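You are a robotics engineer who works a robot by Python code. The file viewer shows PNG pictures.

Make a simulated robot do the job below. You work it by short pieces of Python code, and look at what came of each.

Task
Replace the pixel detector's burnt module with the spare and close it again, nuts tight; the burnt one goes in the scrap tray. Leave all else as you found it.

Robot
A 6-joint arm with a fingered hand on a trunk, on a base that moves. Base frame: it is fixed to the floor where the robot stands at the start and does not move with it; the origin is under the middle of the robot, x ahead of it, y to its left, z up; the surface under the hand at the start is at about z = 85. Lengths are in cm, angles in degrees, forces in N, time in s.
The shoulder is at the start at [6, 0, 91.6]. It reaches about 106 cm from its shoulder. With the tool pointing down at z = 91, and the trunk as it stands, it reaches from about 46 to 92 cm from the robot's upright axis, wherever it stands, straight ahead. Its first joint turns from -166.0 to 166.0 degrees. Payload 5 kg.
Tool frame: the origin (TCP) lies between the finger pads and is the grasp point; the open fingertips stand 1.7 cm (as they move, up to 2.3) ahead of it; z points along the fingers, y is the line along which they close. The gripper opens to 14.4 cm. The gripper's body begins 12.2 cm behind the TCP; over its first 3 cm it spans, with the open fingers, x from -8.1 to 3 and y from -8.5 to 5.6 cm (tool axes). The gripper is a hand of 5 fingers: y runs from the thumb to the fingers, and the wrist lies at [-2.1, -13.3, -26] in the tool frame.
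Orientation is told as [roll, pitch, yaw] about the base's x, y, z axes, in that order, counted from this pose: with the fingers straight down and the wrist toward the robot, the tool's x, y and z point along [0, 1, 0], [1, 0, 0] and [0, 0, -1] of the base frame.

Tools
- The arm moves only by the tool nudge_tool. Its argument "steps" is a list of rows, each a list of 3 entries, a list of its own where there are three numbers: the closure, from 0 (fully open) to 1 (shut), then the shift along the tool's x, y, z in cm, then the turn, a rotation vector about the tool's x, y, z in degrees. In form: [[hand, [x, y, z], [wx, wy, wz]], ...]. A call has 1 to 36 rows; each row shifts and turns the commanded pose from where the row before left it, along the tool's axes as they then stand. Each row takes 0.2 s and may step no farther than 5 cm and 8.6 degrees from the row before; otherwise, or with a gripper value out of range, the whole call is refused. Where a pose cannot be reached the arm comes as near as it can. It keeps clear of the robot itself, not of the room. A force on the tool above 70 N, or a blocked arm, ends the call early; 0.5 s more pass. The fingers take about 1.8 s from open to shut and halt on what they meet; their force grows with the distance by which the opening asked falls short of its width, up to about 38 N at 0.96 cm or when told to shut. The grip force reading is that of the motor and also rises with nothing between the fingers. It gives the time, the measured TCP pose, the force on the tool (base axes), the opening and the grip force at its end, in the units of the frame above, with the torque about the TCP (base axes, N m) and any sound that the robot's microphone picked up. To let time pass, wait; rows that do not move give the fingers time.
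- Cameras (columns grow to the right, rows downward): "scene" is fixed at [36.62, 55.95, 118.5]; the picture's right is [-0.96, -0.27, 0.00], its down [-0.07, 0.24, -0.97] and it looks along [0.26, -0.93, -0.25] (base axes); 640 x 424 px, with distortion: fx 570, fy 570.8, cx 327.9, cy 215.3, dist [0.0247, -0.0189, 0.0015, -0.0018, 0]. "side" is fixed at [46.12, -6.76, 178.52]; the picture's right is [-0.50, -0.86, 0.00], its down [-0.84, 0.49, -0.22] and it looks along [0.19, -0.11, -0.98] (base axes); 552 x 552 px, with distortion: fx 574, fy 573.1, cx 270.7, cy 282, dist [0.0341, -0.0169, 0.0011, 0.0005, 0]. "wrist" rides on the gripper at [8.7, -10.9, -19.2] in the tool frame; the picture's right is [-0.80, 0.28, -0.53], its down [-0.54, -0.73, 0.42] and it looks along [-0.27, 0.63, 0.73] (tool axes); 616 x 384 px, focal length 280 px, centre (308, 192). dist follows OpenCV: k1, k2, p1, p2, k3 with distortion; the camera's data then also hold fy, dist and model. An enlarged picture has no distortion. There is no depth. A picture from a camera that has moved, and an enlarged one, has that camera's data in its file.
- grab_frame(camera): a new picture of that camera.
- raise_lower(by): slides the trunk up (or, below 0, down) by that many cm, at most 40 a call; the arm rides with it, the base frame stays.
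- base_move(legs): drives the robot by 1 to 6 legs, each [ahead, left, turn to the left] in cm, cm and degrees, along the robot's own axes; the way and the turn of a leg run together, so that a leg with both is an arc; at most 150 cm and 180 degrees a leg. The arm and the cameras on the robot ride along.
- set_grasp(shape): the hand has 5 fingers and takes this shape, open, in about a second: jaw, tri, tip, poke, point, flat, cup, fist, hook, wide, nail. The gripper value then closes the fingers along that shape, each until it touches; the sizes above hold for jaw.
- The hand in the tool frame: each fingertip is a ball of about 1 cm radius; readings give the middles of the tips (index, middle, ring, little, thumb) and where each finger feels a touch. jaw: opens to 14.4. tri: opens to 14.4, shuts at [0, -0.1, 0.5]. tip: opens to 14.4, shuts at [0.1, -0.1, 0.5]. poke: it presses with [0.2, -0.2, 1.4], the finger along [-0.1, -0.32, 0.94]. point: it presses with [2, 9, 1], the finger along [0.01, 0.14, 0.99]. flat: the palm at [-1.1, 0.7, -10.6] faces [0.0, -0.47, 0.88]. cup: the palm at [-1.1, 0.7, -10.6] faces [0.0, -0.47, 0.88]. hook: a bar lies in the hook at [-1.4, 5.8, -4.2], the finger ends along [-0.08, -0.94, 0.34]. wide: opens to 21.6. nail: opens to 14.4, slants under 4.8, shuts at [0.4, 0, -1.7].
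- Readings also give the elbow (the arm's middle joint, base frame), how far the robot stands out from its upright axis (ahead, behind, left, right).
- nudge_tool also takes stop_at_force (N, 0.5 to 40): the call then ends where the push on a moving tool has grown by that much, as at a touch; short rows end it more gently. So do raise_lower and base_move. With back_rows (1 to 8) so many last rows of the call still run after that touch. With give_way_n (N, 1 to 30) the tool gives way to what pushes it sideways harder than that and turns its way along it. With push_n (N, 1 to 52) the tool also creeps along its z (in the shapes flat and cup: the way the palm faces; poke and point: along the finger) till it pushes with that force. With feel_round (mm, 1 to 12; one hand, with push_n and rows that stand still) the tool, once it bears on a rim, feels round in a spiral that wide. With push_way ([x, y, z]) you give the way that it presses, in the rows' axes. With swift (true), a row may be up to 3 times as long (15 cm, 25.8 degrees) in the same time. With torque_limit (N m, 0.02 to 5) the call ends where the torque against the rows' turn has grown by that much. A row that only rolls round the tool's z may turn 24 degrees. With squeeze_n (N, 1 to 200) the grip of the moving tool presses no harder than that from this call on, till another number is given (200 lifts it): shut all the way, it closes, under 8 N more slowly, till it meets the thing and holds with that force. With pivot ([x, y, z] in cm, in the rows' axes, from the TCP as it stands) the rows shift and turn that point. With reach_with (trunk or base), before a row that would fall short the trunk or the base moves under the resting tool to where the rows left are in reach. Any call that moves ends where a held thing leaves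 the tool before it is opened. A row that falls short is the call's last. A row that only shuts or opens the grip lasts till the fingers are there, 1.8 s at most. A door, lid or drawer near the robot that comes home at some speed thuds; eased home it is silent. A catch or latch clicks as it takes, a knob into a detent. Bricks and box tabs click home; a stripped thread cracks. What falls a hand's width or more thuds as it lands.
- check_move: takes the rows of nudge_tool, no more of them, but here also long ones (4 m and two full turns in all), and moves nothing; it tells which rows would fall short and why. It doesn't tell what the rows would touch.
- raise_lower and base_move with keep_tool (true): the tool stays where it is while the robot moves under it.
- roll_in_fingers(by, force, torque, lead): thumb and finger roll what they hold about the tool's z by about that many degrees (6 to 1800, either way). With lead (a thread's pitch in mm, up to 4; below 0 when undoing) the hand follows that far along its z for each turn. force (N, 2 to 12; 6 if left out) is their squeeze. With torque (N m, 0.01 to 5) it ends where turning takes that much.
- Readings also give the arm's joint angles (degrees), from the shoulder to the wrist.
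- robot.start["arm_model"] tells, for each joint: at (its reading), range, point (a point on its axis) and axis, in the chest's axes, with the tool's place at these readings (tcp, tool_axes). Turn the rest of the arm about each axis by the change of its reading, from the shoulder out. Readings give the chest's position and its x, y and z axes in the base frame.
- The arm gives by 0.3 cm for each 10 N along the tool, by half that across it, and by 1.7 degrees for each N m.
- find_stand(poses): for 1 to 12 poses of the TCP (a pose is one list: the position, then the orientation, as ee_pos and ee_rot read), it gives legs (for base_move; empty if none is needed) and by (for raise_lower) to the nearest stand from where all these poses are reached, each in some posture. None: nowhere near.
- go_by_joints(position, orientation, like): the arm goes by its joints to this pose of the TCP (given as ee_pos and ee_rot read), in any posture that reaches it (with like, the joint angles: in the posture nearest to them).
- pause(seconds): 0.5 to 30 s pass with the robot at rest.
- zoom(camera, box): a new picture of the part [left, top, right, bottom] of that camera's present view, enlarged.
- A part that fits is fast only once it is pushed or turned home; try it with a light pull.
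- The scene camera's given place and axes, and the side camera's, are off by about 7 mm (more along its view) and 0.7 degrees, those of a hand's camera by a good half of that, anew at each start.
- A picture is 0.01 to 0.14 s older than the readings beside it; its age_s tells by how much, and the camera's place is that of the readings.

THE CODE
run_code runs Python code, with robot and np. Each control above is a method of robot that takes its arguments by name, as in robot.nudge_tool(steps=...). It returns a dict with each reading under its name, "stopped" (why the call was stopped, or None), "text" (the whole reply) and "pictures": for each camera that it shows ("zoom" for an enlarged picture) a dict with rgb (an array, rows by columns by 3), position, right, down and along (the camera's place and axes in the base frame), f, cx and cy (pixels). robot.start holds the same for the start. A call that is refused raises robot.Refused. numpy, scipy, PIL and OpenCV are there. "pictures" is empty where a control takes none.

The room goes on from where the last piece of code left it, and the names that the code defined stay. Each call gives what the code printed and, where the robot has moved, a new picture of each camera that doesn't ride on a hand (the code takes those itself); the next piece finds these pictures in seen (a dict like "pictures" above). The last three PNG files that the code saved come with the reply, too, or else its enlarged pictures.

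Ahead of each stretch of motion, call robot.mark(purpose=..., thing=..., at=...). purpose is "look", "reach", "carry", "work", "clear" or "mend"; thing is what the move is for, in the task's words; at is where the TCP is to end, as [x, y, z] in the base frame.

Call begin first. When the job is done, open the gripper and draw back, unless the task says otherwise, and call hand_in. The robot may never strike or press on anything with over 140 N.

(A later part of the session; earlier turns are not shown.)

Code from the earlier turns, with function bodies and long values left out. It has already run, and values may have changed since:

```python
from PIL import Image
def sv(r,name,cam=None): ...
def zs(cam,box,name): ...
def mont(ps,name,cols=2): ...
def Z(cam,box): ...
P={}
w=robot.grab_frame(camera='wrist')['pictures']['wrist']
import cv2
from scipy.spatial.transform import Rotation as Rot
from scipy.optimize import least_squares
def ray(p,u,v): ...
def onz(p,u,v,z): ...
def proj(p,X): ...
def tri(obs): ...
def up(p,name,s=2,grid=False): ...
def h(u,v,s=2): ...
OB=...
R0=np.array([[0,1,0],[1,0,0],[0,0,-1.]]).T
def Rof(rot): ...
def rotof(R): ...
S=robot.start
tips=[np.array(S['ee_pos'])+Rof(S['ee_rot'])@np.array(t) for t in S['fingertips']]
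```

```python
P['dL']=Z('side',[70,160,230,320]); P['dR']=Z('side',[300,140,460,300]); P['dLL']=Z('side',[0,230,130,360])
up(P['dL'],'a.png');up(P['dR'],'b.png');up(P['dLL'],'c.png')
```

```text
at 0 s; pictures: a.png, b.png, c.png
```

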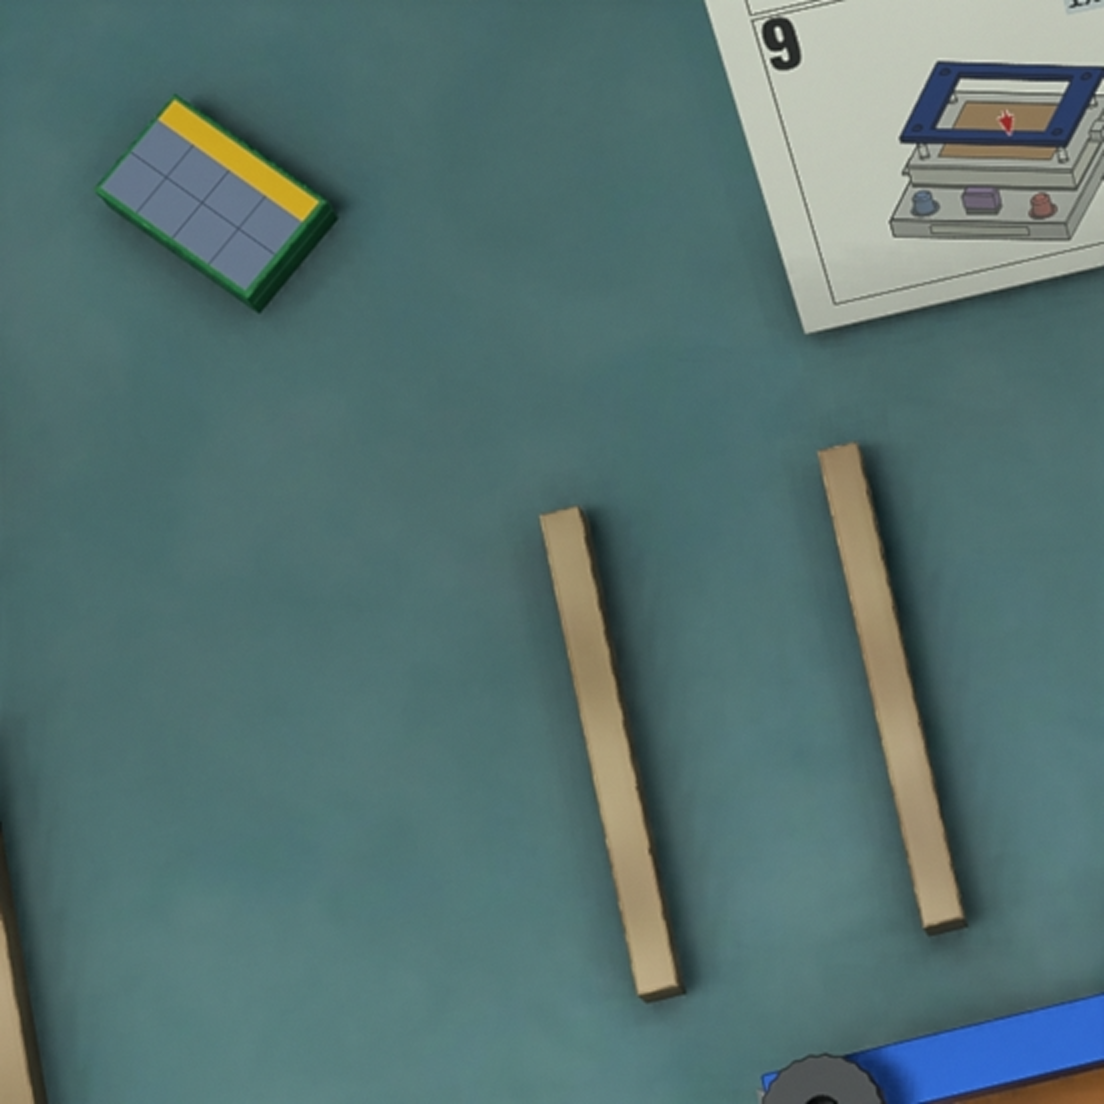

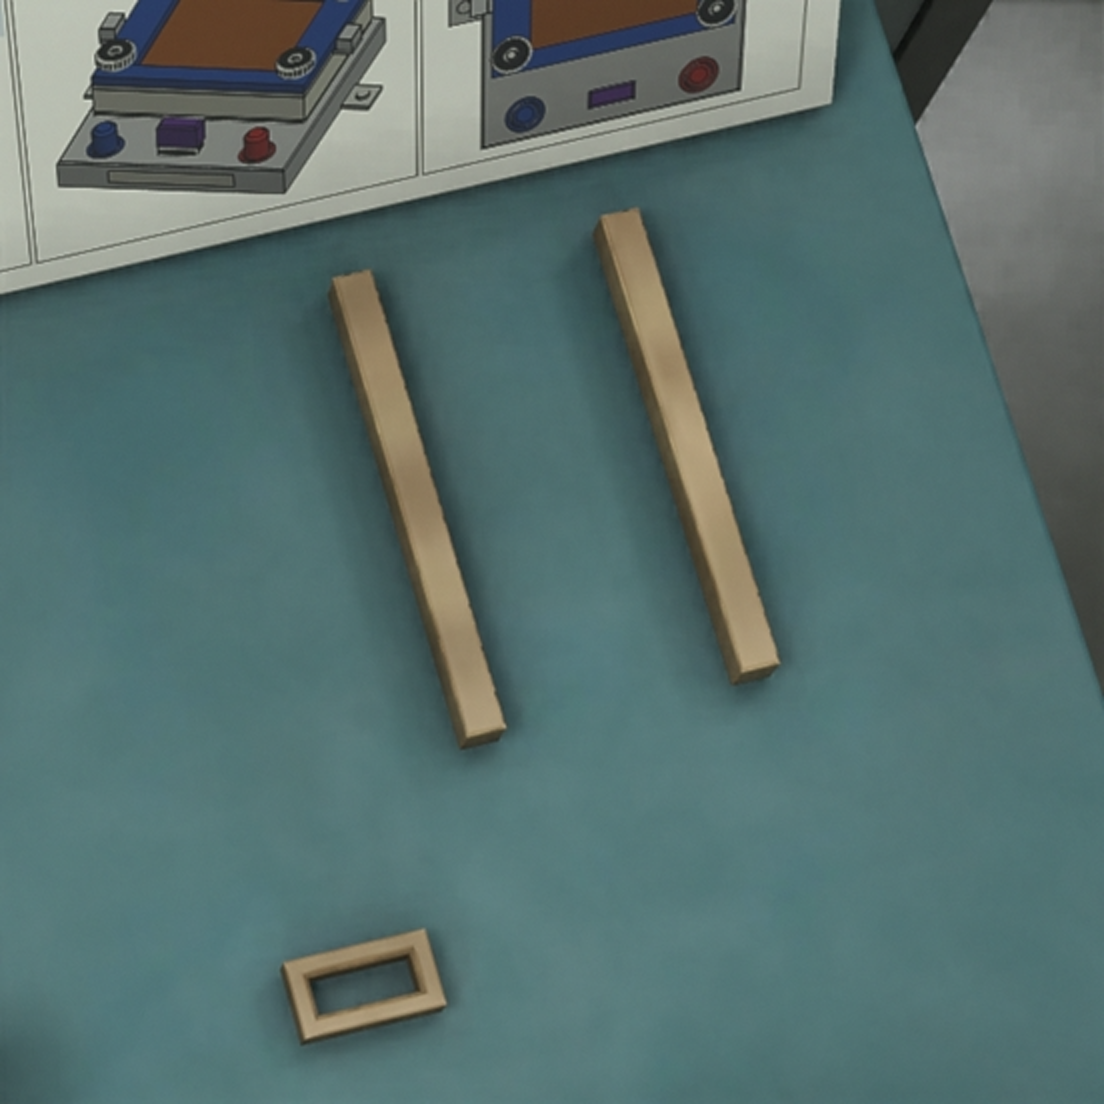

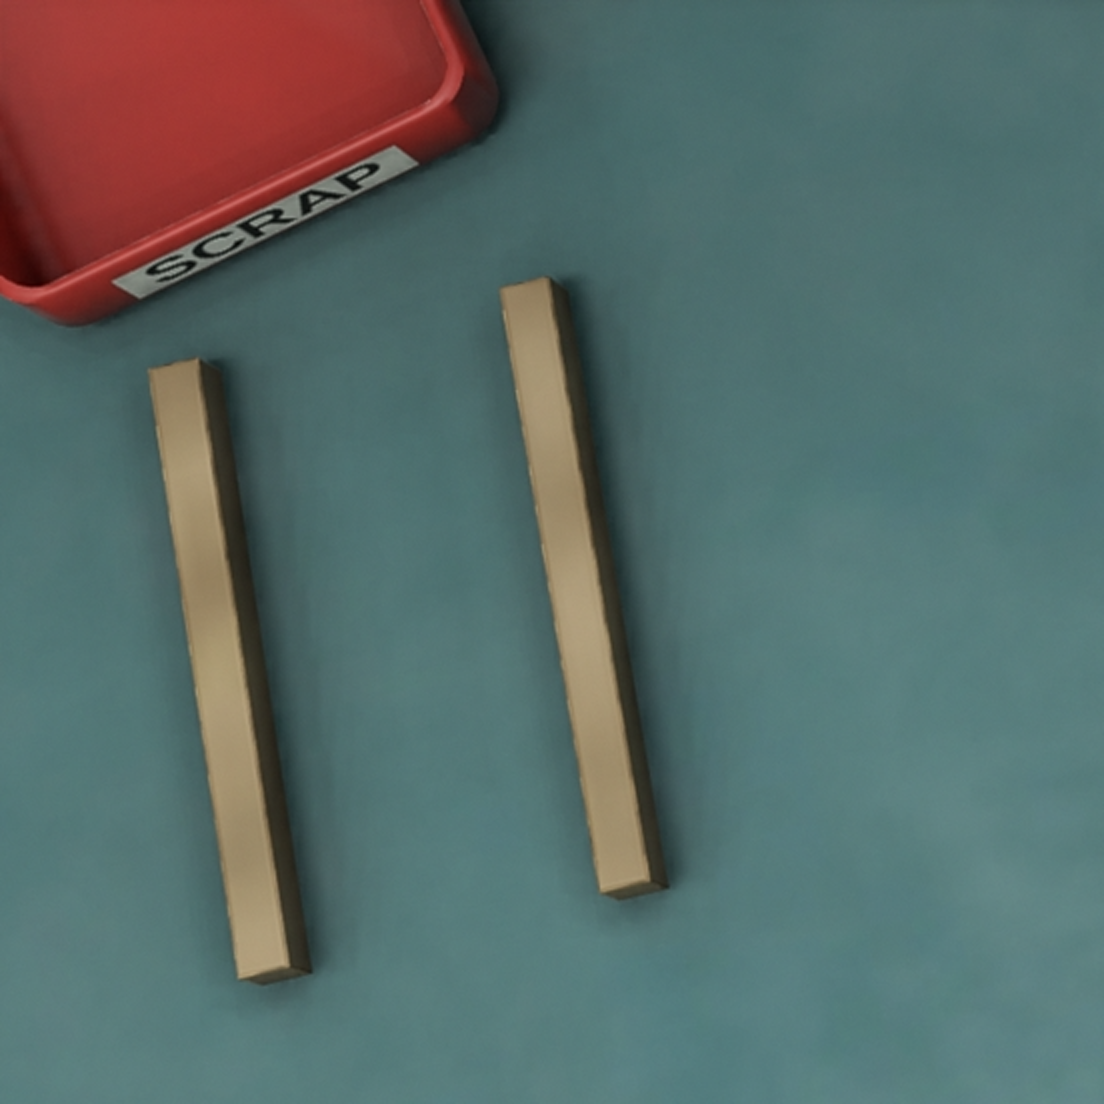

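```python
P['sL']=Z('scene',[0,280,230,424]); P['sR']=Z('scene',[260,215,400,285]); P['wT']=Z('wrist',[220,0,420,240])
up(P['sL'],'a.png');up(P['sR'],'b.png');up(P['wT'],'c.png')
```

```text
at 0 s; pictures: a.png, b.png, c.png
```

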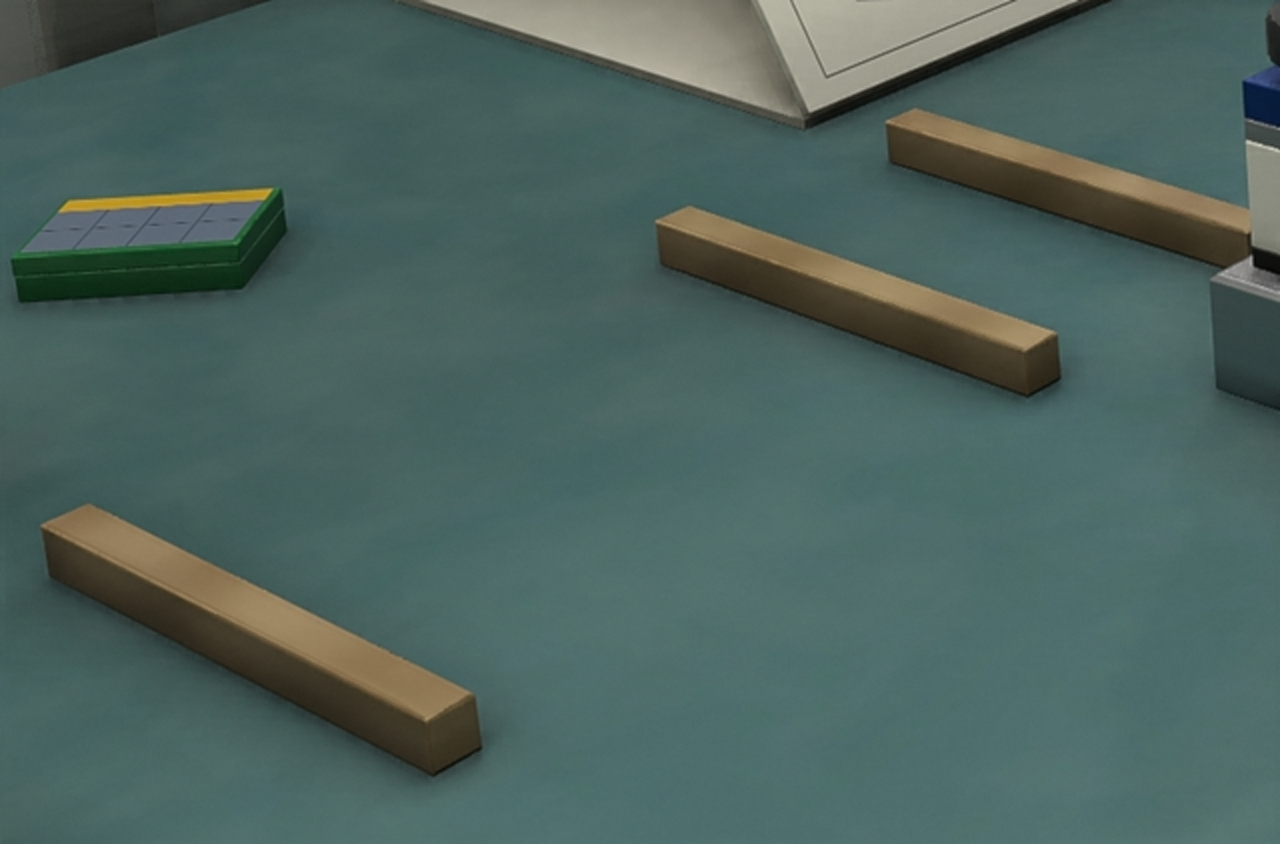

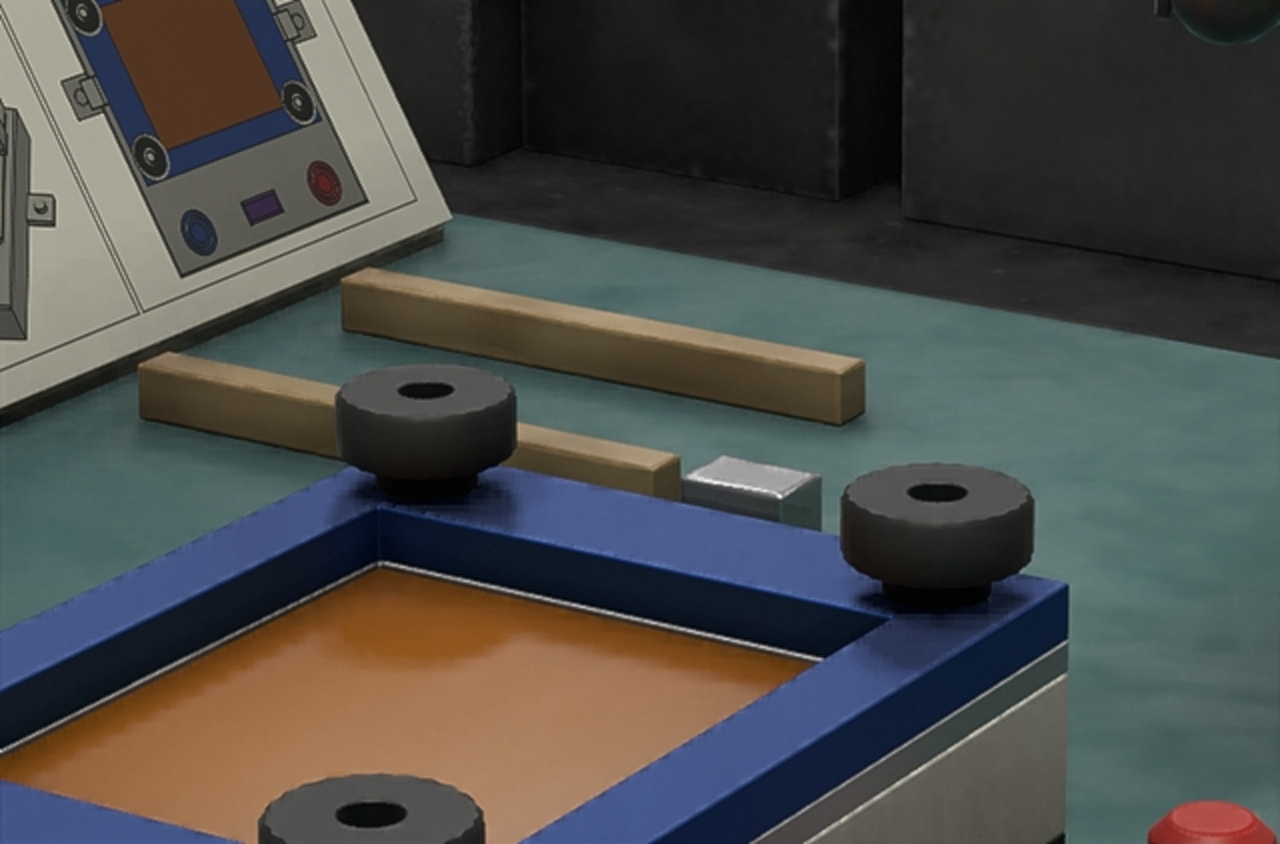

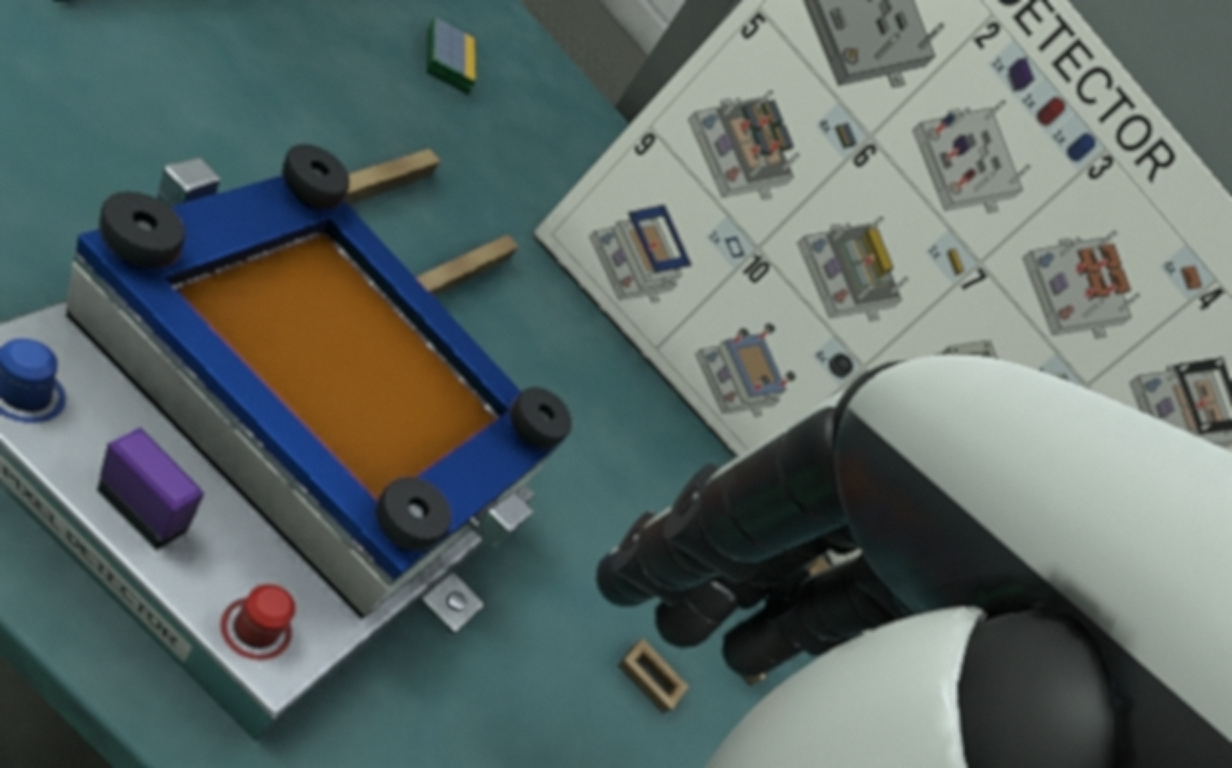

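```python
P['dS']=Z('side',[130,0,440,210]); P['sS']=Z('scene',[55,85,320,300])
def add(k,*o): OB.setdefault(k,[]).extend(o)
def x2(u,v): return (2*u+.5,2*v+.5)
for k,a,b in [('A1bl',(540,516),(655,221)),('A1br',(579,506),(690,206)),('A1fl',(639,996),(1024,349)),('A1fr',(679,987),(1058,333)),('A2bl',(818,452),(885,121)),('A2br',(857,443),(916,108)),
   ('shBLi',(834,304),(827,77)),('shBL',(806,333),(810,113)),('sp1',(176,95),(64,200)),('sp2',(328,201),(281,187)),('sp3',(250,301),(238,246)),('sp4',(97,190),(11,259))]:
    OB[k]=[('dL',*a),('sL',*b)]
for k,a,b in [('B2bl',(501,288),(41,527)),('B2br',(550,277),(88,504)),('B2fl',(600,892),(426,721)),('B2fr',(651,881),(474,695))]: OB[k]=[('dLL',*a),('sL',*b)]
for k,a,b in [('C1bl',(333,278),(139,364)),('C1br',(372,269),(168,352)),('C1fl',(465,737),(652,468)),('C1fr',(506,728),(680,456)),('C2bl',(600,215),(341,280)),('C2br',(639,208),(368,268)),('C2fl',(740,672),(840,372)),('C2fr',(779,663),(864,360)),('shBRi',(801,88),(415,199))]: OB[k]=[('dR',*a),('sR',*b)]
add('shBL',('wT',535,234)); add('shBLi',('wT',552,234))
OB['shTL']=[('dS',*x2(11,67)),('sS',*x2(74,54))]; OB['shTLi']=[('dS',*x2(35,105)),('sS',*x2(103,90))]
# known points: (picture,u,v,X,sigma cm)
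KN=[('stip',180,544,tips[0],.08),('stip',1096,580,tips[4],.1),('dtip',180,615,tips[0],.12),('dtip',355,505,tips[1],.1),('wT',624,575,tips[0],.08),('wT',686,617,tips[1],.1)]
WP=np.array([8.7,-10.9,-19.2])
def camname(p):
    if np.linalg.norm(p['position']-np.array([46.12,-6.76,178.52]))<.1: return 0
    if np.linalg.norm(p['position']-np.array([36.62,55.95,118.5]))<.1: return 1
    return 2
CAL=np.zeros((3,6))
def cor(p,C=None):
    C=CAL if C is None else C
    c=C[camname(p)]; A=np.array([p['right'],p['down'],p['along']]).T
    U,_,Vt=np.linalg.svd(A); A=U@Vt
    q={k:v for k,v in p.items()}; q['position']=np.array(p['position'])+A@c[:3]
    B=A@Rot.from_rotvec(np.radians(c[3:])).as_matrix(); q['right'],q['down'],q['along']=B.T; return q
LEVEL=[['nFL','nFR','nBL','nBR'],['fFL','fFR','fBL'],['bFL','bFR'],['blue','red'],[k for k in OB if k[0] in 'ABC'],['sp1','sp2','sp3','sp4'],['shBLi','shBRi']]
KZ={}
def bundle(verbose=True):
    global CAL,PT
    names=list(OB); X0=np.array([tri([(cor(P[c]),*h(u,v)) for c,u,v in OB[k]])[0] for k in names])
    used=set(c for k in names for c,_,_ in OB[k])|set(k[0] for k in KN)
    def res(x,show=False):
        C=x[:18].reshape(3,6); X=x[18:].reshape(-1,3); Q={c:cor(P[c],C) for c in used}; r=[]
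        for k,Xk in zip(names,X):
            for c,u,v in OB[k]:
                d=np.linalg.norm(Xk-Q[c]['position']); e=(proj(Q[c],Xk)-h(u,v))*d/Q[c]['f']; s=.035 if camname(P[c])<2 else .03+d*.0008
                r+=list(e/s)
                if show and np.linalg.norm(e)>2.2*s: print('  res',k,c,e)
        for c,u,v,Xk,s in KN:
            d=np.linalg.norm(Xk-Q[c]['position']); e=(proj(Q[c],Xk)-h(u,v))*d/Q[c]['f']; r+=list(e/s)
            if show: print('  known',c,e)
        for L in LEVEL:
            zz=np.array([X[names.index(k)][2] for k in L]); r+=list((zz-zz.mean())/.02)
        for k,(X1,s) in KZ.items(): r+=list((X[names.index(k)]-X1)/s)
        r+=list((C[:2]/[.45,.45,.7,.45,.45,.45]).ravel())+list(C[2]/[.27,.27,.4,.27,.27,.27])
        return np.array(r)
    s=least_squares(res,np.r_[CAL.ravel(),X0.ravel()],loss='soft_l1',f_scale=2); CAL=s.x[:18].reshape(3,6); PT=dict(zip(names,s.x[18:].reshape(-1,3)))
    if verbose: res(s.x,True); print(CAL)
    cov=np.linalg.inv(s.jac.T@s.jac); print('sd first pt',np.sqrt(np.diag(cov))[18:21])
bundle()
for k,v in PT.items(): print(k,v)
```

```text
known stip [-0.06  0.  ]
  known stip [ 0.06 -0.09]
  known dtip [-0.01 -0.01]
  known dtip [ 0.04 -0.09]
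  known wT [-0.01  0.02]
  known wT [-0.13  0.03]
[[-0.31 -0.41 -0.64  0.07 -0.25  0.16]
 [ 0.23  0.02 -0.07 -0.41 -0.49  0.3 ]
 [-0.04  0.09  0.39 -0.08 -0.37  0.39]]
sd first pt [0.1  0.11 0.08]
nFL [55.93  0.05 93.72]
nFR [ 51.9  -13.3   93.72]
nBL [64.5  -2.53 93.72]
nBR [ 60.47 -15.88  93.73]
blue [50.85  0.57 90.22]
red [ 47.37 -10.88  90.21]
bFL [49.89  3.85 87.78]
bFR [ 44.69 -13.19  87.79]
fFL [54.87  1.66 92.22]
fFR [ 50.13 -14.07  92.23]
fBL [66.26 -1.75 92.23]
A1bl [82.66 -3.32 86.25]
A1br [82.39 -4.28 86.25]
A1fl [70.84  0.22 86.26]
A1fr [70.54 -0.7  86.25]
A2bl [ 80.65 -10.01  86.25]
A2br [ 80.35 -10.95  86.25]
shBLi [ 83.81 -12.21  86.26]
shBL [ 83.75 -11.28  85.61]
sp1 [97.19 -0.57 86.24]
sp2 [92.68 -2.59 86.24]
sp3 [91.32  0.33 86.22]
sp4 [95.91  2.31 86.22]
B2bl [85.68 11.88 86.24]
B2br [85.42 10.95 86.25]
B2fl [73.89 15.44 86.25]
B2fr [73.6  14.52 86.25]
C1bl [ 73.88 -37.66  86.25]
C1br [ 73.6  -38.63  86.25]
C1fl [ 62.09 -34.06  86.26]
C1fr [ 61.79 -35.04  86.25]
C2bl [ 71.89 -44.35  86.25]
C2br [ 71.58 -45.29  86.25]
C2fl [ 60.07 -40.75  86.26]
C2fr [ 59.79 -41.7   86.25]
shBRi [ 72.25 -50.61  86.25]
shTL [ 98.17 -15.69 111.55]
shTLi [ 96.31 -16.11 108.84]
at 0 s; pictures: 036_zoom.png, 037_zoom.png
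```

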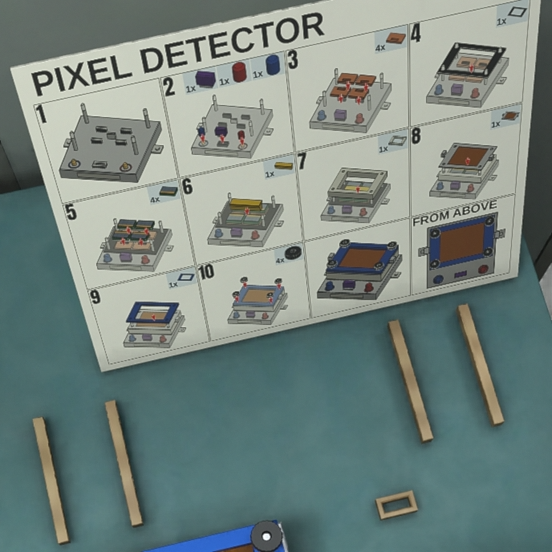

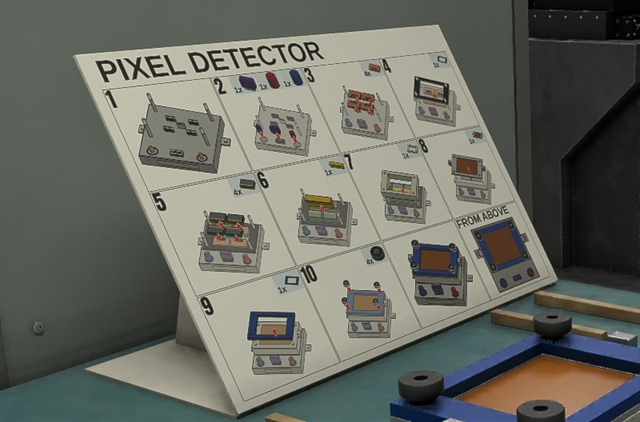

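```python
def setframe():
    global C0,TH,eu,ev
    n=[PT[k] for k in ('nFL','nFR','nBL','nBR')]
    C0=np.mean(n,0)[:2]; a=(n[2]+n[3]-n[0]-n[1])[:2]; b=(n[0]+n[2]-n[1]-n[3])[:2]
    TH=np.degrees(np.arctan2(a[1]-b[0],a[0]+b[1])); eu=np.array([np.cos(np.radians(TH)),np.sin(np.radians(TH))]); ev=np.array([-eu[1],eu[0]])
setframe(); print(C0,TH)
def W(u,v,z): return np.r_[C0+u*eu+v*ev,z]
def D(X): d=np.array(X)[:2]-C0; return np.array([d@eu,d@ev,X[2]])
def zat(p,u,v,X):
    o,d=ray(cor(p),u,v); t=((np.array(X)[:2]-o[:2])@d[:2])/(d[:2]@d[:2]); return o[2]+t*d[2]
for k in PT: 
    if k[0] in 'nfb' or k[:2]=='sp': print(k,D(PT[k]))
for nm,(u,v) in dict(frame_top=(591,436),frame_bot=(592,471),win_bot=(592,491),spacer_bot=(595,597),gasket_bot=(595,614)).items(): print(nm,zat(P['sdet'],*h(u,v),PT['fFL']))
print('table',zat(P['sdet'],*h(789,810),PT['bFL']))
def dz(k,u,v,z,s=2): return D(onz(cor(P[k]),*h(u,v,s),z))
print('nut dia',np.linalg.norm(dz('det',192,730,93.6)-dz('det',320,726,93.6)))
print('tabL',[tri([(cor(P['det']),*h(*a)),(cor(P['sdet']),*h(*b))]) for a,b in [((87,521),(304,380)),((105,600),(365,394)),((153,589),(399,378))]])
print('tabL',[dz('det',*a,92.7) for a in [(87,521),(105,600),(153,589),(137,508)]],'tabR',[dz('det',*a,92.7) for a in [(901,323),(950,311),(969,391),(920,403)]])
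print('inner',[dz('det',*a,92.22) for a in [(240,318),(320,719),(828,595),(735,202)]])
print('holder',[dz('dR',*a,85.9) for a in [(283,965),(426,929),(446,1004),(303,1039)]])
print('B1',[dz('dLL',*a,86.25) for a in [(149,369),(198,358),(238,978),(290,967)]])
for r_ in ('A1','A2','B2','C1','C2'): print(r_,[D(PT[k]) for k in PT if k[:2]==r_])
tr=[onz(cor(P['tray']),u,v,88) for u,v in [(125,47),(272,345),(10,468)]];print('tray',tr)
for nm,ps in dict(nuts=[[*PT[k],0,0,TH] for k in ('nFL','nFR','nBL','nBR')],rails=[[76.5,-5.3,87,0,0,TH],[80.7,16.5,87,0,0,TH],[66.8,-39.7,87,0,0,TH]],sp65=[[94.3,0,86.5,0,0,-65]],sp24=[[94.3,0,86.5,0,0,24]],sp115=[[94.3,0,86.5,0,0,115]],tray=[[93,16,87,0,0,0]]).items():
    print(nm,robot.find_stand(poses=[list(map(float,p)) for p in ps])['text'])
```

```text
[58.2  -7.91] -16.78317303357807
nFL [-4.47  6.97 93.72]
nFR [-4.48 -6.97 93.72]
nBL [ 4.48  6.97 93.72]
nBR [ 4.47 -6.97 93.73]
blue [-9.49  6.   90.22]
bFL [-11.35   8.86  87.78]
bFR [-11.41  -8.95  87.79]
fFL [-5.96  8.2  92.22]
fFR [-5.95 -8.23 92.23]
fBL [ 5.94  8.23 92.23]
sp1 [35.21 18.29 86.24]
sp2 [31.48 15.05 86.24]
sp3 [29.33 17.45 86.22]
sp4 [33.16 20.67 86.22]
frame_top 92.2111885385184
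frame_bot 91.37933789067337
win_bot 90.90176712671733
spacer_bot 88.33667559164137
gasket_bot 87.92054193868043
table 85.14573745519692
nut dia 2.731703887987013
tabL [(array([61.84,  1.16, 92.52]), [0.02, 0.02]), (array([60.14,  1.64, 92.58]), [0.04, 0.04]), (array([59.78,  0.61, 92.58]), [0.0, 0.0])]
tabL [array([ 0.82,  9.7 , 92.7 ]), array([-0.95,  9.67, 92.7 ]), array([-0.96,  8.6 , 92.7 ]), array([ 0.84,  8.58, 92.7 ])] tabR [array([ 0.85, -8.62, 92.7 ]), array([ 0.86, -9.73, 92.7 ]), array([-0.96, -9.7 , 92.7 ]), array([-0.96, -8.59, 92.7 ])]
inner [array([ 4.5 ,  5.57, 92.22]), array([-4.51,  5.71, 92.22]), array([-4.51, -5.64, 92.22]), array([ 4.44, -5.72, 92.22])]
holder [array([  6.88, -18.15,  85.9 ]), array([  6.93, -21.75,  85.9 ]), array([  5.02, -21.72,  85.9 ]), array([  5.  , -18.14,  85.9 ])]
B1 [array([20.62, 33.88, 86.25]), array([20.61, 32.91, 86.25]), array([ 8.29, 33.9 , 86.25]), array([ 8.27, 32.9 , 86.25])]
A1 [array([22.09, 11.46, 86.25]), array([22.11, 10.46, 86.25]), array([ 9.75, 11.43, 86.26]), array([ 9.73, 10.47, 86.25])]
A2 [array([22.1 ,  4.48, 86.25]), array([22.09,  3.49, 86.25])]
B2 [array([20.6 , 26.89, 86.24]), array([20.61, 25.92, 86.25]), array([ 8.27, 26.89, 86.25]), array([ 8.27, 25.92, 86.25])]
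C1 [array([ 23.6 , -23.96,  86.25]), array([ 23.61, -24.96,  86.25]), array([ 11.27, -23.91,  86.26]), array([ 11.27, -24.93,  86.25])]
C2 [array([ 23.63, -30.93,  86.25]), array([ 23.6 , -31.92,  86.25]), array([ 11.27, -30.9 ,  86.26]), array([ 11.28, -31.89,  86.25])]
tray [array([101.32,  10.06,  88.  ]), array([89.24, 10.33, 88.  ]), array([89.8 , 19.57, 88.  ])]
nuts legs: []
by: 0.0
rails legs: [[7.5, 0.0, 0.0]]
by: 0.0
sp65 legs: [[22.5, 7.5, 0.0]]
by: 0.0
sp24 legs: [[22.5, 0.0, 0.0]]
by: 0.0
sp115 legs: [[37.5, 0.0, 0.0]]
by: 0.0
tray legs: [[15.0, 0.0, 0.0]]
by: 10.0
at 0 s; pictures: scene, side
```

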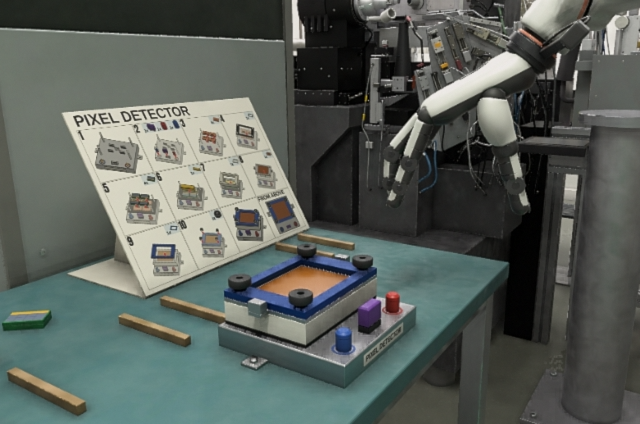

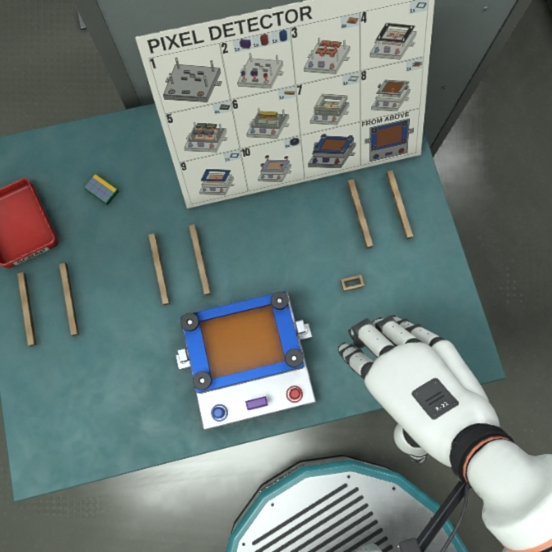

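```python
AM=S['arm_model']; JI=[0,1,3,4,5,6]
def fk(q):
    R=np.eye(3);t=np.zeros(3);pts=[]
    for j,a in zip(JI,q):
        ax=np.array(AM['axis'][j]);ax/=np.linalg.norm(ax);p=np.array(AM['point'][j]);pts.append(R@p+t)
        Rj=Rot.from_rotvec(ax*np.radians(a-AM['at'][j])).as_matrix(); t=R@(p-Rj@p)+t; R=R@Rj
    return R@np.array(AM['tcp'])+t,R@np.array(AM['tool_axes']).T,pts
LO=np.array([AM['range'][j][0] for j in JI]);HI=np.array([AM['range'][j][1] for j in JI]);Q0=np.array([AM['at'][j] for j in JI])
def ik(pos,rot,base=(0,0,0),cz=91.6,q0=None):
    Rb=Rot.from_euler('z',base[2],degrees=True).as_matrix(); p=Rb.T@(np.array(pos)-[base[0],base[1],cz]); R=Rb.T@(Rof(rot) if np.ndim(rot)==1 else rot)
    def f(q):
        a,B,_=fk(q); return np.r_[a-p,20*Rot.from_matrix(B@R.T).as_rotvec()]
    s=least_squares(f,np.clip(Q0 if q0 is None else q0,LO+.01,HI-.01),bounds=(LO,HI)); return s.x,round(float(np.linalg.norm(s.fun)),2)
T=dict(nFR=([*PT['nFR']],TH),nFL=([*PT['nFL']],TH),nFRup=(PT['nFR']+[0,0,6],TH),holder=(W(6,-20,87),TH),rA=(W(15.9,7.5,87),TH),rB=(W(14.45,29.9,87),TH),rC=(W(17.4,-27.9,87),TH),mod=(W(-2.3,-2.6,90),TH),sp65=([94.3,0,86],-65),sp24=([94.3,0,86],24),tray=([94,15,87],0))
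for base,cz in [((0,0,0),91.6),((6,0,0),91.6),((12,3,0),91.6),((12,3,0),81.6),((16,3,0),91.6)]:
    print(base,cz)
    for k,(p,y) in T.items(): q,e=ik(p,[0,0,y],base,cz); print('  ',k,np.round(q),e)
print(robot.check_move(steps=[[0,[36.8,39.9,13.5],[0,0,16.8]]])['text'])
```

```text
(0, 0, 0) 91.6
   nFR [ 19. -16. 121.  -9.  44. -16.] 0.0
   nFL [ -3. -13. 118. -30.  47.  18.] 0.0
   nFRup [ 19. -17. 114. -12.  54. -18.] 0.0
   holder [ 35.   7. 107.  11.  37. -42.] 0.0
   rA [  4.  21.  89. -24.  40.  12.] 0.0
   rB [-17.  34.  69. -41.  56.  32.] 0.0
   rC [ 39.  28.  78.   8.  47. -46.] 0.0
   mod [ 12. -11. 122. -14.  37.  -2.] 0.0
   sp65 [ -8.  70.  12. -63.  92.  46.] 4.07
   sp24 [  5.  69.  12.  -2.  74. -53.] 1.81
   tray [-10.  68.  12. -27.  72.  -9.] 1.11
(6, 0, 0) 91.6
   nFR [ 23. -26. 129.  -6.  47. -22.] 0.0
   nFL [ -3. -23. 127. -31.  49.  17.] 0.0
   nFRup [ 23. -27. 121. -10.  57. -24.] 0.0
   holder [ 39.  -0. 116.  16.  38. -50.] 0.0
   rA [  4.  12. 101. -24.  37.  14.] 0.0
   rB [-18.  24.  84. -43.  51.  38.] 0.0
   rC [ 42.  21.  89.  13.  45. -52.] 0.0
   mod [ 15. -21. 131. -12.  39.  -7.] 0.0
   sp65 [ -9.  69.  12. -68. 104.  39.] 0.82
   sp24 [  6.  52.  42.   4.  65. -55.] 0.0
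   tray [-11.  47.  48. -24.  57.  -1.] 0.0
(12, 3, 0) 91.6
   nFR [ 35. -33. 134.   2.  52. -40.] 0.0
   nFL [  3. -34. 134. -26.  52.   7.] 0.0
   nFRup [ 35. -33. 125.  -3.  62. -40.] 0.0
   holder [ 48.  -4. 119.  21.  42. -64.] 0.0
   rA [  8.   3. 112. -19.  33.   7.] 0.0
   rB [-17.  14.  99. -44.  47.  41.] 0.0
   rC [ 49.  18.  94.  18.  47. -63.] 0.0
   mod [ 25. -30. 137.  -3.  42. -24.] 0.0
   sp65 [ -7.  46.  52. -62.  87.  55.] 0.0
   sp24 [  9.  38.  64.  11.  56. -61.] 0.0
   tray [ -9.  33.  71. -20.  46.   2.] 0.0
(12, 3, 0) 81.6
   nFR [ 35. -32. 119.  -6.  68. -41.] 0.0
   nFL [  3. -33. 120. -29.  68.  -2.] 0.0
   nFRup [ 35. -30. 109. -10.  78. -42.] 0.0
   holder [ 48.  -8. 109.  10.  57. -58.] 0.0
   rA [  8.  -0. 101. -20.  50.  -1.] 0.0
   rB [-17.  11.  88. -42.  61.  28.] 0.0
   rC [ 49.  15.  83.   8.  61. -58.] 0.0
   mod [ 25. -31. 124. -10.  59. -26.] 0.0
   sp65 [ -7.  49.  32. -68. 104.  37.] 0.0
   sp24 [  9.  38.  50.   2.  72. -58.] 0.0
   tray [ -9.  33.  58. -24.  62.  -6.] 0.0
(16, 3, 0) 91.6
   nFR [ 41. -39. 137.   4.  57. -48.] 0.0
   nFL [  3. -42. 138. -26.  56.   4.] 0.0
   nFRup [ 41. -39. 128.  -1.  67. -48.] 0.0
   holder [ 53.  -8. 124.  23.  45. -70.] 0.0
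   rA [  9.  -3. 119. -18.  33.   6.] 0.0
   rB [-19.   8. 106. -45.  46.  45.] 0.0
   rC [ 52.  14.  99.  20.  47. -68.] 0.0
   mod [ 29. -37. 141.  -1.  46. -30.] 0.0
   sp65 [ -7.  37.  66. -61.  82.  60.] 0.0
   sp24 [ 10.  31.  76.  14.  52. -63.] 0.0
   tray [-10.  26.  81. -21.  42.   5.] 0.0
every row is in reach
fingertips at the last pose, as now bent (base frame): [[88.7, 15.1, 86.5], [88.1, 12.7, 86.4], [87.5, 10.4, 87.0], [86.6, 8.4, 89.6], [72.8, 19.0, 86.7]]
at 0 s; pictures: scene, side
```

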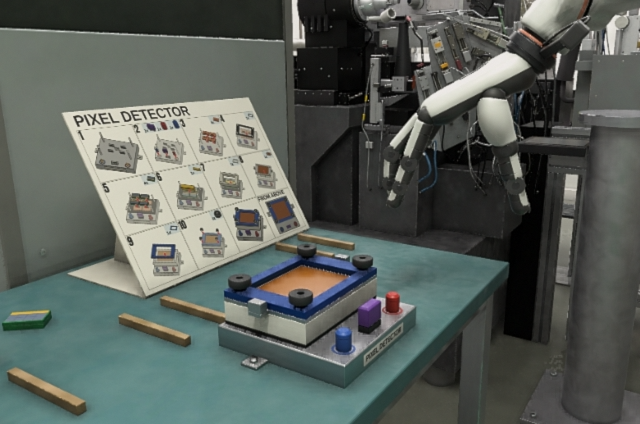

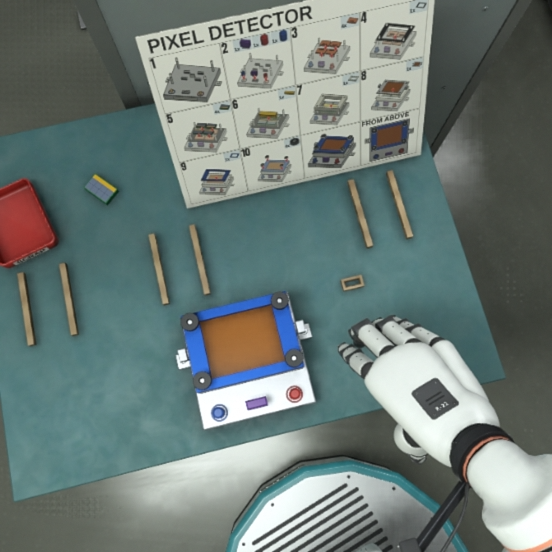

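```python
ST=dict(S)
def rel(p0,Ra,p1,Rb): return list(map(float,Ra.T@(np.array(p1)-p0))),list(map(float,np.degrees(Rot.from_matrix(Ra.T@Rb).as_rotvec())))
def chk(wps,g=0,p0=None,Ra=None):
    p0=np.array(ST['ee_pos']) if p0 is None else p0;Ra=Rof(ST['ee_rot']) if Ra is None else Ra;rows=[]
    for p,rot in wps:
        Rb=Rof(rot if np.ndim(rot) else [0,0,rot]);d,w=rel(p0,Ra,p,Rb);rows.append([g,d,w]);p0=np.array(p,float);Ra=Rb
    return robot.check_move(steps=rows)['text'].split('fingertips')[0].strip()
for b in [(8,2),(10,2),(12,3),(14,3)]:
    o=np.array([*b,0.]);print('---',b)
    for k in ('nFR','nFL','nFRup','mod','sp65','sp24','tray'):
        p,y=T[k];print(k,chk([(np.array(p)-o,y)]))
```

```text
--- (8, 2)
nFR would fall short: row 1 (row 1: the arm would meet the robot's body; short by 7.1 cm and 13.0 degrees; another posture of the arm reaches the last pose; with reach_with the robot looks for a place from which the rows are in reach)
nFL would fall short: row 1 (row 1: the arm would meet the robot's body; short by 19.1 cm and 15.0 degrees; another posture of the arm reaches the last pose; with reach_with the robot looks for a place from which the rows are in reach)
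nFRup would fall short: row 1 (row 1: the arm would meet the robot's body; short by 4.7 cm and 13.0 degrees; another posture of the arm reaches the last pose; with reach_with the robot looks for a place from which the rows are in reach)
mod would fall short: row 1 (row 1: the arm would meet the robot's body; short by 12.1 cm and 14.0 degrees; another posture of the arm reaches the last pose; with reach_with the robot looks for a place from which the rows are in reach)
sp65 every row is in reach
sp24 every row is in reach
tray every row is in reach
--- (10, 2)
nFR would fall short: row 1 (row 1: the arm would meet the robot's body; short by 7.2 cm and 14.0 degrees; the last pose is in reach with the trunk moved by -25.0 cm; with reach_with the robot looks for a place from which the rows are in reach)
nFL would fall short: row 1 (row 1: the arm would meet the robot's body; short by 18.7 cm and 15.0 degrees; the last pose is in reach with the trunk moved by 5.0 cm; with reach_with the robot looks for a place from which the rows are in reach)
nFRup would fall short: row 1 (row 1: the arm would meet the robot's body; short by 4.3 cm and 14.0 degrees; the last pose is in reach with the trunk moved by -20.0 cm; with reach_with the robot looks for a place from which the rows are in reach)
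mod would fall short: row 1 (row 1: the arm would meet the robot's body; short by 12.0 cm and 14.0 degrees; another posture of the arm reaches the last pose; with reach_with the robot looks for a place from which the rows are in reach)
sp65 every row is in reach
sp24 every row is in reach
tray every row is in reach
--- (12, 3)
nFR would fall short: row 1 (row 1: the arm would meet the robot's body; short by 6.7 cm and 14.0 degrees; the last pose is in reach with the trunk moved by -30.0 cm; with reach_with the robot looks for a place from which the rows are in reach)
nFL would fall short: row 1 (row 1: the arm would meet the robot's body; short by 17.6 cm and 16.0 degrees; the last pose is in reach with the trunk moved by 10.0 cm; with reach_with the robot looks for a place from which the rows are in reach)
nFRup would fall short: row 1 (row 1: the arm would meet the robot's body; short by 3.6 cm and 14.0 degrees; the last pose is in reach with the trunk moved by -25.0 cm; with reach_with the robot looks for a place from which the rows are in reach)
mod would fall short: row 1 (row 1: the arm would meet the robot's body; short by 11.4 cm and 14.0 degrees; the last pose is in reach with the trunk moved by 5.0 cm; with reach_with the robot looks for a place from which the rows are in reach)
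sp65 every row is in reach
sp24 every row is in reach
tray every row is in reach
--- (14, 3)
nFR would fall short: row 1 (row 1: the arm would meet the robot's body; short by 7.3 cm and 14.0 degrees; the last pose is in reach with the trunk moved by -30.0 cm; with reach_with the robot looks for a place from which the rows are in reach)
nFL would fall short: row 1 (row 1: the arm would meet the robot's body; short by 17.5 cm and 16.0 degrees; the last pose is in reach with the trunk moved by -30.0 cm; with reach_with the robot looks for a place from which the rows are in reach)
nFRup would fall short: row 1 (row 1: the arm would meet the robot's body; short by 4.4 cm and 14.0 degrees; the last pose is in reach with the trunk moved by -25.0 cm; with reach_with the robot looks for a place from which the rows are in reach)
mod would fall short: row 1 (row 1: the arm would meet the robot's body; short by 11.4 cm and 15.0 degrees; the last pose is in reach with the trunk moved by 5.0 cm; with reach_with the robot looks for a place from which the rows are in reach)
sp65 every row is in reach
sp24 every row is in reach
tray every row is in reach
at 0 s; pictures: scene, side
```

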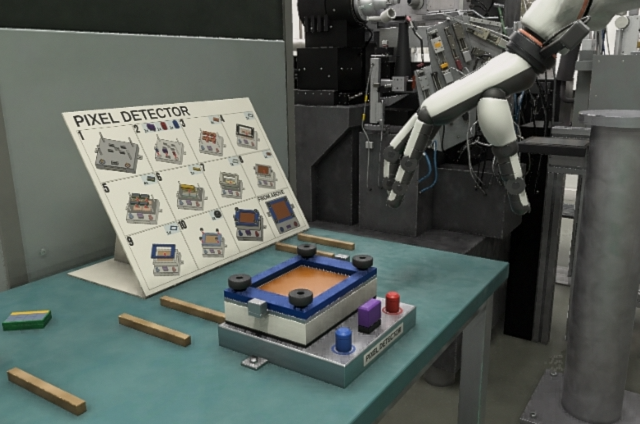

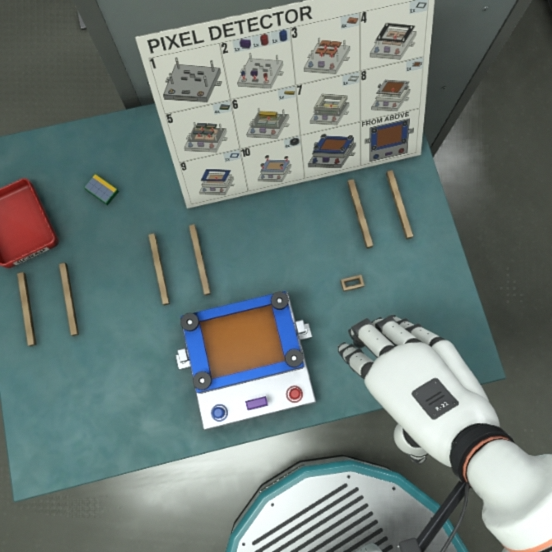

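```python
for k in ('nFR','nFL','nBL','nBR'):
    print(k,chk([(PT[k]+[0,0,6],TH),(PT[k],TH)]))
print(chk([(PT['nBR']+[0,0,6],TH),(PT['nFR'],TH),(PT['nFL'],TH),(W(-4,19,86),TH),(W(-3,2.6,89),TH),(W(-3,-2.6,89),TH),(W(0,0,100),TH),(W(15.9,7.5,87),TH),(W(14.45,29.9,87),TH),(W(17.4,-27.9,87),TH)]))
for y in (-107,-60,0,30,73):
    print(y,chk([(W(0,0,102),TH),(W(0,0,102),y),(W(0,0,90),y)]), ik(W(0,0,90),[0,0,y]))
```

```text
nFR every row is in reach
nFL would fall short: row 1, 2 (row 1: the arm would meet the robot's body; short by 22.3 cm and 15.0 degrees; another posture of the arm reaches the last pose; with reach_with the robot looks for a place from which the rows are in reach)
nBL every row is in reach
nBR every row is in reach
every row is in reach
-107 every row is in reach (array([ -5.76,  16.8 ,  90.34, -68.49, 108.47,  83.42]), 0.0)
-60 every row is in reach (array([ -3.35,   0.2 , 110.7 , -58.1 ,  67.53,  63.33]), 0.0)
0 every row is in reach (array([ 14.49,  -5.53, 116.74,   5.68,  39.1 , -34.94]), 0.0)
30 every row is in reach (array([ 21.49,   1.89, 108.8 ,  21.54,  59.32, -86.85]), 0.0)
73 every row is in reach (array([  22.91,   17.33,   89.61,    8.43,   95.88, -133.94]), 0.0)
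at 0 s; pictures: scene, side
```

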